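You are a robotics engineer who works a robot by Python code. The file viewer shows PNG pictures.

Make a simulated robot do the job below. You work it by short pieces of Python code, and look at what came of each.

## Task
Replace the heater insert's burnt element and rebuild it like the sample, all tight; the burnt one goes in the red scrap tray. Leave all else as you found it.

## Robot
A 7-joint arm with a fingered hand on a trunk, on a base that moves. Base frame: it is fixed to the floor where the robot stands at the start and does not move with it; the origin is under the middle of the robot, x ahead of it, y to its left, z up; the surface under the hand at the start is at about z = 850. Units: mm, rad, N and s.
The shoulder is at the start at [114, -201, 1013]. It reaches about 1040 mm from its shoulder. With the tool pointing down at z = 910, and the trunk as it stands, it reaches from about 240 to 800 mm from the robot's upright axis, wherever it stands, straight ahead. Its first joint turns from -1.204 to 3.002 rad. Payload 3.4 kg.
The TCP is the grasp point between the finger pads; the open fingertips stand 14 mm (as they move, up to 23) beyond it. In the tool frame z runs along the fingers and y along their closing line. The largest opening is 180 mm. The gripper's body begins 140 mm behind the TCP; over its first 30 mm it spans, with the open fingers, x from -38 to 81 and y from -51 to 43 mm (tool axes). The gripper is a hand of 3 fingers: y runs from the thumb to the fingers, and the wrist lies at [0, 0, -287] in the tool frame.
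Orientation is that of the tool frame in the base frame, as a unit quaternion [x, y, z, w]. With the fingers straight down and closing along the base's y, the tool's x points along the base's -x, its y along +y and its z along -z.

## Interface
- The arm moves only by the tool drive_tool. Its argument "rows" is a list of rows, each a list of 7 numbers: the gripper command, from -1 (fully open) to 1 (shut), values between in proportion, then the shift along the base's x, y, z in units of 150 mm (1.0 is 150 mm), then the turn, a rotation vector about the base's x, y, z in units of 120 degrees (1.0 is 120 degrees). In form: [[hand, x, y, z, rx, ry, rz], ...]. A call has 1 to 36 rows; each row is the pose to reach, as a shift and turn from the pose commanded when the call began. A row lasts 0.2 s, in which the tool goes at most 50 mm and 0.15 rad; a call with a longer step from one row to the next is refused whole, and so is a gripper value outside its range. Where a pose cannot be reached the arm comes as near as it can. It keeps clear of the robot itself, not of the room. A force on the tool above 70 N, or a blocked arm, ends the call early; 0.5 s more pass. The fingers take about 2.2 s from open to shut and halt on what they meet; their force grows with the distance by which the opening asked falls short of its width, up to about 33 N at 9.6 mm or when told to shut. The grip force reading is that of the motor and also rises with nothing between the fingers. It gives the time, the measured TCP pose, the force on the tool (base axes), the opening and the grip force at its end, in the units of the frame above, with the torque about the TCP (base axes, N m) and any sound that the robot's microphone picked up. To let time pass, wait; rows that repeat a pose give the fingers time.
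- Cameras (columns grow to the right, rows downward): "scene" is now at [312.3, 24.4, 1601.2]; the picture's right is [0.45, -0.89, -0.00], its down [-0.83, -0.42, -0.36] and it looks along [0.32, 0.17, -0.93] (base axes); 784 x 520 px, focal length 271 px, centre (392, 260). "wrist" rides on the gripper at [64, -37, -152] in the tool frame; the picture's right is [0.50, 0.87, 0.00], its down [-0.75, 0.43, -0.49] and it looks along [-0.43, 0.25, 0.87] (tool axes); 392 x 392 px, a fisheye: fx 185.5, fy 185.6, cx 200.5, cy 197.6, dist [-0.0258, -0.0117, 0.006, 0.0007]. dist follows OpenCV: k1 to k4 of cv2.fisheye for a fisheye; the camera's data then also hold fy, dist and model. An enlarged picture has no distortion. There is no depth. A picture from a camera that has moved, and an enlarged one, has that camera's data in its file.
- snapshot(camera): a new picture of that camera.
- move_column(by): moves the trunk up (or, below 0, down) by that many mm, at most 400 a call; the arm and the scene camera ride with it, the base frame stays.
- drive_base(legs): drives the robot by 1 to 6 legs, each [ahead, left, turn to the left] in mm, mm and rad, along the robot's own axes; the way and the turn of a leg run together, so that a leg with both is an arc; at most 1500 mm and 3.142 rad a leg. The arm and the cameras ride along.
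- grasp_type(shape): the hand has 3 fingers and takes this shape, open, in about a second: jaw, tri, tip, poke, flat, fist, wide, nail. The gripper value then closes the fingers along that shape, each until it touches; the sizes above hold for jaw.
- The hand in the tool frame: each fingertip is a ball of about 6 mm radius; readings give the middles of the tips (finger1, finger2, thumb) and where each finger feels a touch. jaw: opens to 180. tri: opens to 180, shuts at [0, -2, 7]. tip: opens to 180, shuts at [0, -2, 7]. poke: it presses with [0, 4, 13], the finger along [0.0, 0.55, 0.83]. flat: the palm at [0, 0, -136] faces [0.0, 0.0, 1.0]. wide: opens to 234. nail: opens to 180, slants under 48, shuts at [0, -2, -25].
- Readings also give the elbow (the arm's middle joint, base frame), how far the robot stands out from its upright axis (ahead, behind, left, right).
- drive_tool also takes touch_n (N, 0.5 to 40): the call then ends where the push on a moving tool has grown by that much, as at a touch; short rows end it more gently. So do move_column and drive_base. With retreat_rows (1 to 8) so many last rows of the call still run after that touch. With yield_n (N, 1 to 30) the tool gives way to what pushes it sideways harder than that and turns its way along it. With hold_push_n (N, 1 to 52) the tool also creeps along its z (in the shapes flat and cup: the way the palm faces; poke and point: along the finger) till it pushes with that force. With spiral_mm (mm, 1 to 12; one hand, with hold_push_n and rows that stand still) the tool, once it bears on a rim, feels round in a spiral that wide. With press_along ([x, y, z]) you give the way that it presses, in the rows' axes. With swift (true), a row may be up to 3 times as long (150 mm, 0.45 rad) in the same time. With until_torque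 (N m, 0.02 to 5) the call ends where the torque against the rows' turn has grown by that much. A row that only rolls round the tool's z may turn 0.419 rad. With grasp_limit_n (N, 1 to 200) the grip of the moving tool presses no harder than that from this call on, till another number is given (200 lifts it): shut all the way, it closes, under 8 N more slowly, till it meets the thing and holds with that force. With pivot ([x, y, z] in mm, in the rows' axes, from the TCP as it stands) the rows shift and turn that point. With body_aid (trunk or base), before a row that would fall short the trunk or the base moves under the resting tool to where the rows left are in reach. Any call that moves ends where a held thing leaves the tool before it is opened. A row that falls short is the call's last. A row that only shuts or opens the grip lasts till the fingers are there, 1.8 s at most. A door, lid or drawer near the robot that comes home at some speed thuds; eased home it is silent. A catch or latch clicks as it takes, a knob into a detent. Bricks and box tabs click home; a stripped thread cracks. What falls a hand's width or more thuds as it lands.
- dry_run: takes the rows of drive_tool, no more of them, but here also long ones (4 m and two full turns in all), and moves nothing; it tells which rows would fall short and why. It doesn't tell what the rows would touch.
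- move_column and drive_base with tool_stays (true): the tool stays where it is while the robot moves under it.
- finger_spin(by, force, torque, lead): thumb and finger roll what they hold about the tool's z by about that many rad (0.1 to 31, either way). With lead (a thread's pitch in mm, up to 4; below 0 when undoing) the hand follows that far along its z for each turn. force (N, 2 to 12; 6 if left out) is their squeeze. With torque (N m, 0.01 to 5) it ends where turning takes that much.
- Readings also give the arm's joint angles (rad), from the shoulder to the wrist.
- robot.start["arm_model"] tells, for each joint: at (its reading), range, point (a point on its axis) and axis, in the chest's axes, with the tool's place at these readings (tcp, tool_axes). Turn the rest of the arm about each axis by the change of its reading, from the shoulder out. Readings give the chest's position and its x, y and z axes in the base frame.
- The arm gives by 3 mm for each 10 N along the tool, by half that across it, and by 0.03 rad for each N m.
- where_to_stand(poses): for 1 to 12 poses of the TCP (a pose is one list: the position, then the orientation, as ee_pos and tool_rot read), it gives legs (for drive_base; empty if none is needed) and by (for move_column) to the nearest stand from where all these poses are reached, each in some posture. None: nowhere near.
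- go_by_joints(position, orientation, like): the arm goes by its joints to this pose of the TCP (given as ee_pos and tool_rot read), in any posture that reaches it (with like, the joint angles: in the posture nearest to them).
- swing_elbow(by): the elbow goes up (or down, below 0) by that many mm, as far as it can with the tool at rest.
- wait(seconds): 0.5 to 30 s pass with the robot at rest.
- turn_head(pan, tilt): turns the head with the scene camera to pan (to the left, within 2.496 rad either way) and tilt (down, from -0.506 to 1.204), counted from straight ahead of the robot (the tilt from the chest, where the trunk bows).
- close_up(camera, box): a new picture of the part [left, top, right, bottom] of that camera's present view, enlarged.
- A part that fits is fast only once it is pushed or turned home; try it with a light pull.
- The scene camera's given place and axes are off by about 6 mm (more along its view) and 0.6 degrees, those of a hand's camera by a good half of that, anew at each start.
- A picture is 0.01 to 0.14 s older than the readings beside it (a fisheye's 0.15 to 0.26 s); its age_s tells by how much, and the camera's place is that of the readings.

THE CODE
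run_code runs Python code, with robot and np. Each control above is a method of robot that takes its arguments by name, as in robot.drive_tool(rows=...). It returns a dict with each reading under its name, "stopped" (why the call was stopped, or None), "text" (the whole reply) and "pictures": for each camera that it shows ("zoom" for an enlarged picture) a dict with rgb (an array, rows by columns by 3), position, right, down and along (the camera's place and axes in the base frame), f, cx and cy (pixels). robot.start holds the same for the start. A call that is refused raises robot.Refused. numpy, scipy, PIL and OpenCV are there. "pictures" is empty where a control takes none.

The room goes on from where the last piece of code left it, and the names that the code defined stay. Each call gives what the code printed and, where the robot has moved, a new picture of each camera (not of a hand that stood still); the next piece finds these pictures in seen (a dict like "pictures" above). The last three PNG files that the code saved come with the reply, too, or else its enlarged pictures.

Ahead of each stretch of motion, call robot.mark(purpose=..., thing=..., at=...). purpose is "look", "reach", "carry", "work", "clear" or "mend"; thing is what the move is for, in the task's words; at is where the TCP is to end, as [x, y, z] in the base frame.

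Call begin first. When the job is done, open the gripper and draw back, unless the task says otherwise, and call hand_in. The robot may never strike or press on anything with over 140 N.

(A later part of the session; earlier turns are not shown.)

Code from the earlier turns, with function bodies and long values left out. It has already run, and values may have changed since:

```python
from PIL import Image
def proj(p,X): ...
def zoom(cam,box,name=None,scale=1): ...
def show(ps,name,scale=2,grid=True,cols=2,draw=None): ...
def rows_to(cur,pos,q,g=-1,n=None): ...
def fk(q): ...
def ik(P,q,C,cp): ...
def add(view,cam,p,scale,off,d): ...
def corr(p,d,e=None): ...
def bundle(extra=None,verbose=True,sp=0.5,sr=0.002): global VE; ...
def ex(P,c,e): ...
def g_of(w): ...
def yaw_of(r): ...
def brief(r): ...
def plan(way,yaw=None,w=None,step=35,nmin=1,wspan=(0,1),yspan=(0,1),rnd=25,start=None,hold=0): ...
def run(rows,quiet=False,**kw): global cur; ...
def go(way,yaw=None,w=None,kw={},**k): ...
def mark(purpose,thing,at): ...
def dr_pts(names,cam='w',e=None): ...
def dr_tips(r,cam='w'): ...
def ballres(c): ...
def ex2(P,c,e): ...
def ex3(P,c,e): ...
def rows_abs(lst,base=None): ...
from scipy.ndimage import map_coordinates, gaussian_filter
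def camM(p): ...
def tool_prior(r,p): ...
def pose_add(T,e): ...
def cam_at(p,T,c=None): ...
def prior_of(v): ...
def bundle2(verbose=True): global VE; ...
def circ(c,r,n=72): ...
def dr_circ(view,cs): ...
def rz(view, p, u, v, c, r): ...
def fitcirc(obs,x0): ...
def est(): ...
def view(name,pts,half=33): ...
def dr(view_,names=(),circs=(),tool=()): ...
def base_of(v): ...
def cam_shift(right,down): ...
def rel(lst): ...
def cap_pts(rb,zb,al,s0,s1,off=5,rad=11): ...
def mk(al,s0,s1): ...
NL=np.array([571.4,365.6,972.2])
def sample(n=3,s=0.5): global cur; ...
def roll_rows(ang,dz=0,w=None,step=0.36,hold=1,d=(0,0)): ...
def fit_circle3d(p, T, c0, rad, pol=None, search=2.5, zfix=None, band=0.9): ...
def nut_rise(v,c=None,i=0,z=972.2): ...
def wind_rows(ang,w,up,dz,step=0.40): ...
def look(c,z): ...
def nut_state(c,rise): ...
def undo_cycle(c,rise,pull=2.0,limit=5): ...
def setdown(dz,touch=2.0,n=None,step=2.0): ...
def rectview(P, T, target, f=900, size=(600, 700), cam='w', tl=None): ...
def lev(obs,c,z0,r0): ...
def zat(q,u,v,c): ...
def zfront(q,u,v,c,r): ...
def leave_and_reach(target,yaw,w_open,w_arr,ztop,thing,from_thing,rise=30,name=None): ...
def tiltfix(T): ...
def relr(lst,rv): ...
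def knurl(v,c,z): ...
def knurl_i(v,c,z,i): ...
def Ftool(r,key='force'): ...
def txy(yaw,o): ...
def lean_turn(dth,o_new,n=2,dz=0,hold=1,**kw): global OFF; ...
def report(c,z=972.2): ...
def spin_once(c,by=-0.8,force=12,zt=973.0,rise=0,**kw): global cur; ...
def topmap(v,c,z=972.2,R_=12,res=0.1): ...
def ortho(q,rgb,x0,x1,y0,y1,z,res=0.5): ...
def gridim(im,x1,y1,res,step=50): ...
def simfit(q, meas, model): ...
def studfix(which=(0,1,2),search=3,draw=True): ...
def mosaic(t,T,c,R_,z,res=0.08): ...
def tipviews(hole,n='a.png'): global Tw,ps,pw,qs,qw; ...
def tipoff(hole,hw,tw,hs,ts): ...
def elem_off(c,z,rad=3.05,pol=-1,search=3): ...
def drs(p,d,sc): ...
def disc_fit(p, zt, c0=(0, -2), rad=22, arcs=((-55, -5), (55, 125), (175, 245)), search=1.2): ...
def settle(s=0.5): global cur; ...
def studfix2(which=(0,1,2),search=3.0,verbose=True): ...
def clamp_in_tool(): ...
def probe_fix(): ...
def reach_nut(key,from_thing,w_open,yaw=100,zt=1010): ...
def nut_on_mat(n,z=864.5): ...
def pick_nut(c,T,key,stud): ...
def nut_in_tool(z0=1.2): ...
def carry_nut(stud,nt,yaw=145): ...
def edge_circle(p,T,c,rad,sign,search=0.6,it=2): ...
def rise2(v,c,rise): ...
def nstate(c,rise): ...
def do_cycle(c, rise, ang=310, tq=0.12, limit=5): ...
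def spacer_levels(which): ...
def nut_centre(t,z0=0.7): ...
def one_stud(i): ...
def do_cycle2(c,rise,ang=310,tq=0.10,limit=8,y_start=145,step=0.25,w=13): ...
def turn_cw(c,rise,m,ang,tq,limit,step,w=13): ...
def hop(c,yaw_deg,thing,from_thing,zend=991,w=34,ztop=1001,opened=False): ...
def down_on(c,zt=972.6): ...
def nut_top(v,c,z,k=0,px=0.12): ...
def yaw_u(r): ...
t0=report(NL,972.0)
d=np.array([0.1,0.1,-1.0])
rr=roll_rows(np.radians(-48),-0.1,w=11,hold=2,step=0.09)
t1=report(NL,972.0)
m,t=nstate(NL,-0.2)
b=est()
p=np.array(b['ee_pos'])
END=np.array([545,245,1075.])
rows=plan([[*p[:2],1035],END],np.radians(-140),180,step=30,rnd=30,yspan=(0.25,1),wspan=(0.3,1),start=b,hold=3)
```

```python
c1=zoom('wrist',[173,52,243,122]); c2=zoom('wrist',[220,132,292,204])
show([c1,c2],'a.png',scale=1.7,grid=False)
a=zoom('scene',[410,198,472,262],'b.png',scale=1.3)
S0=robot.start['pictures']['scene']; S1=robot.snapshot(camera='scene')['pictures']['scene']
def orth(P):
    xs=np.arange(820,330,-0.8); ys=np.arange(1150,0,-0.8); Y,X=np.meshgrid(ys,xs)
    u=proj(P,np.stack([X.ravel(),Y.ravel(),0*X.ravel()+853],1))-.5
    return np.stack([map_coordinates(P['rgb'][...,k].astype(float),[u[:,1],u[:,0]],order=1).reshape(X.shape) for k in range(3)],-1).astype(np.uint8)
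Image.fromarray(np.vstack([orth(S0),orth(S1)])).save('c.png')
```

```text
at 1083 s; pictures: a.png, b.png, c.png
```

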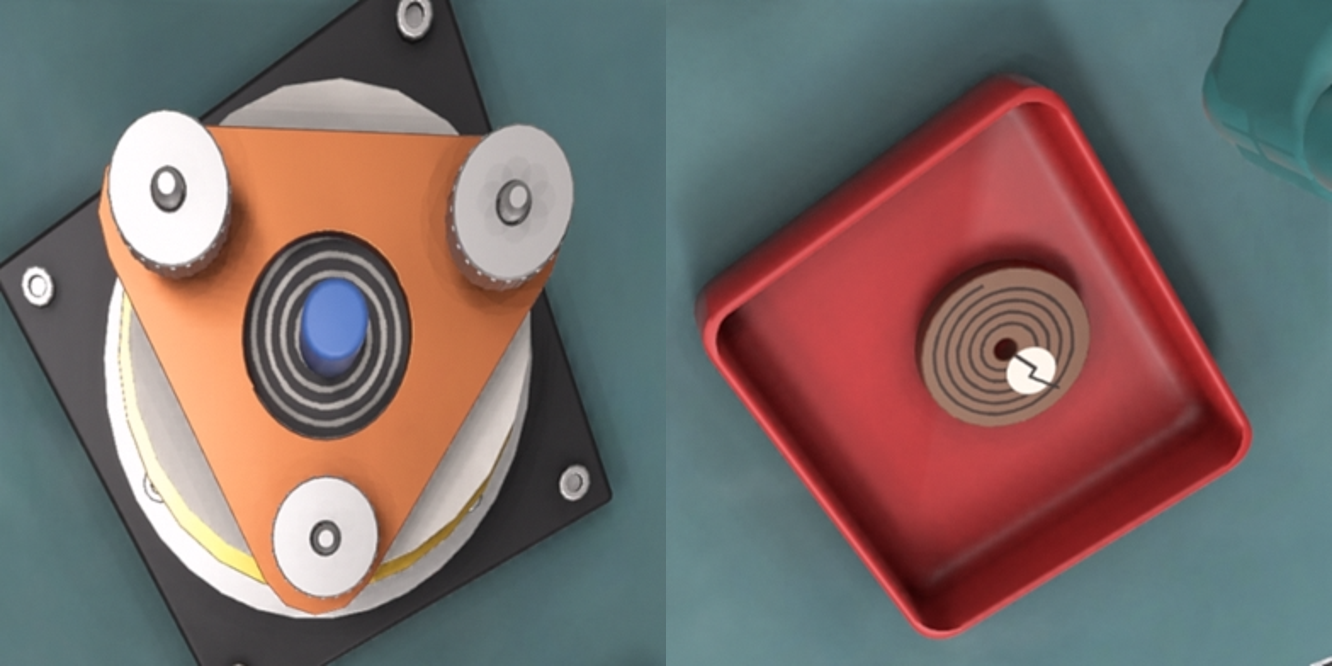

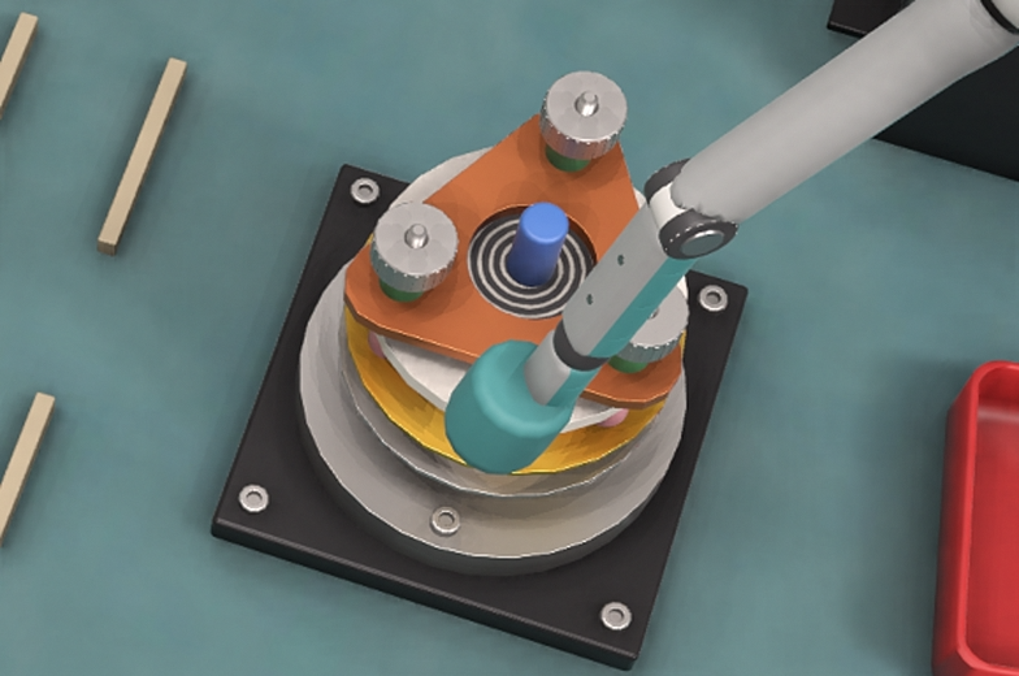

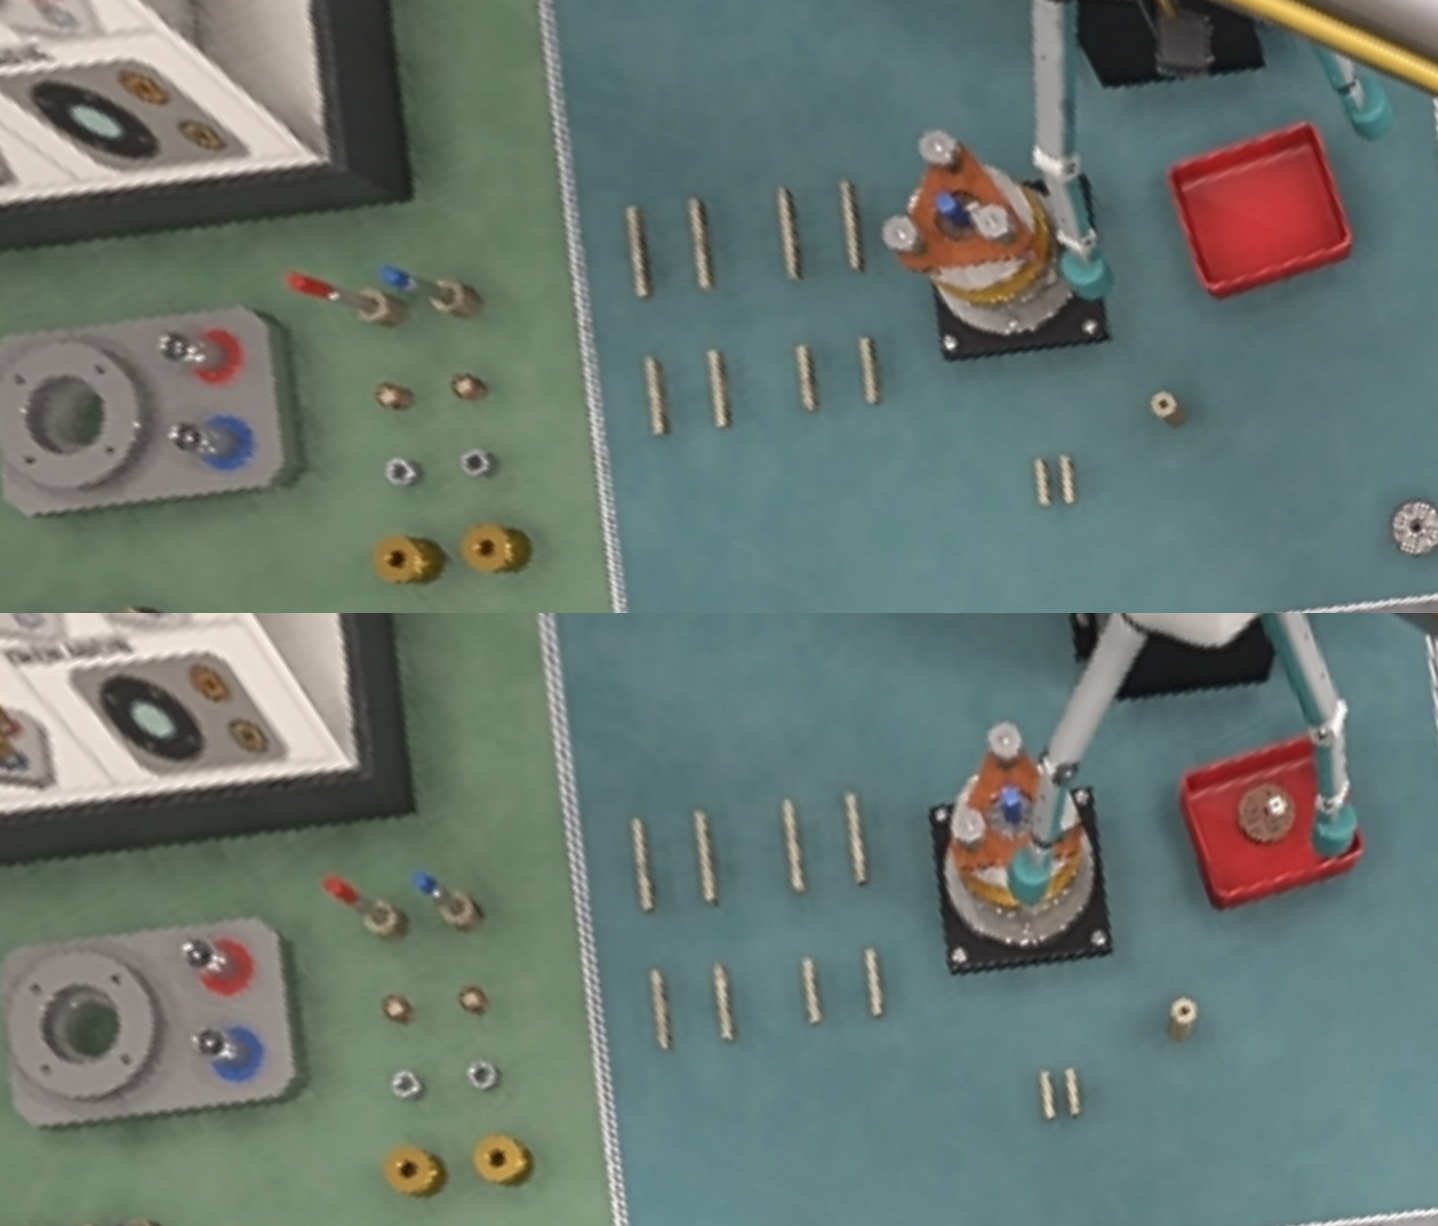

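```python
def tri2(ua,ub):
    A=np.zeros((3,3)); bb=np.zeros(3)
    for P,u in ((c1,ua),(a,ub)):
        d=np.array(P['along'])+np.array(P['right'])*(u[0]-P['cx'])/P['f']+np.array(P['down'])*(u[1]-P['cy'])/P['f']; d/=np.linalg.norm(d)
        M=np.eye(3)-np.outer(d,d); A+=M; bb+=M@np.array(P['position'])
    return np.linalg.solve(A,bb)
pr=tri2(np.array([335,316])/1.7,np.array([545,221])/1.3)
sl=tri2(np.array([167,182])/1.7,np.array([417,230])/1.3)
sf=tri2(np.array([518,196])/1.7,np.array([588,99])/1.3)
print(pr.round(1),sl.round(1),sf.round(1),'probe top below the stud tips by',round((sl[2]+sf[2])/2-pr[2],1),'(as found 7.9)')
```

```text
[591.4 335.7 991.4] [570.5 362.4 997.7] [ 623.2  339.  1002.2] probe top below the stud tips by 8.6 (as found 7.9)
at 1083 s; pictures: none, as the robot has not moved
```

Request:
hand_in()

```text
Handed in.
```

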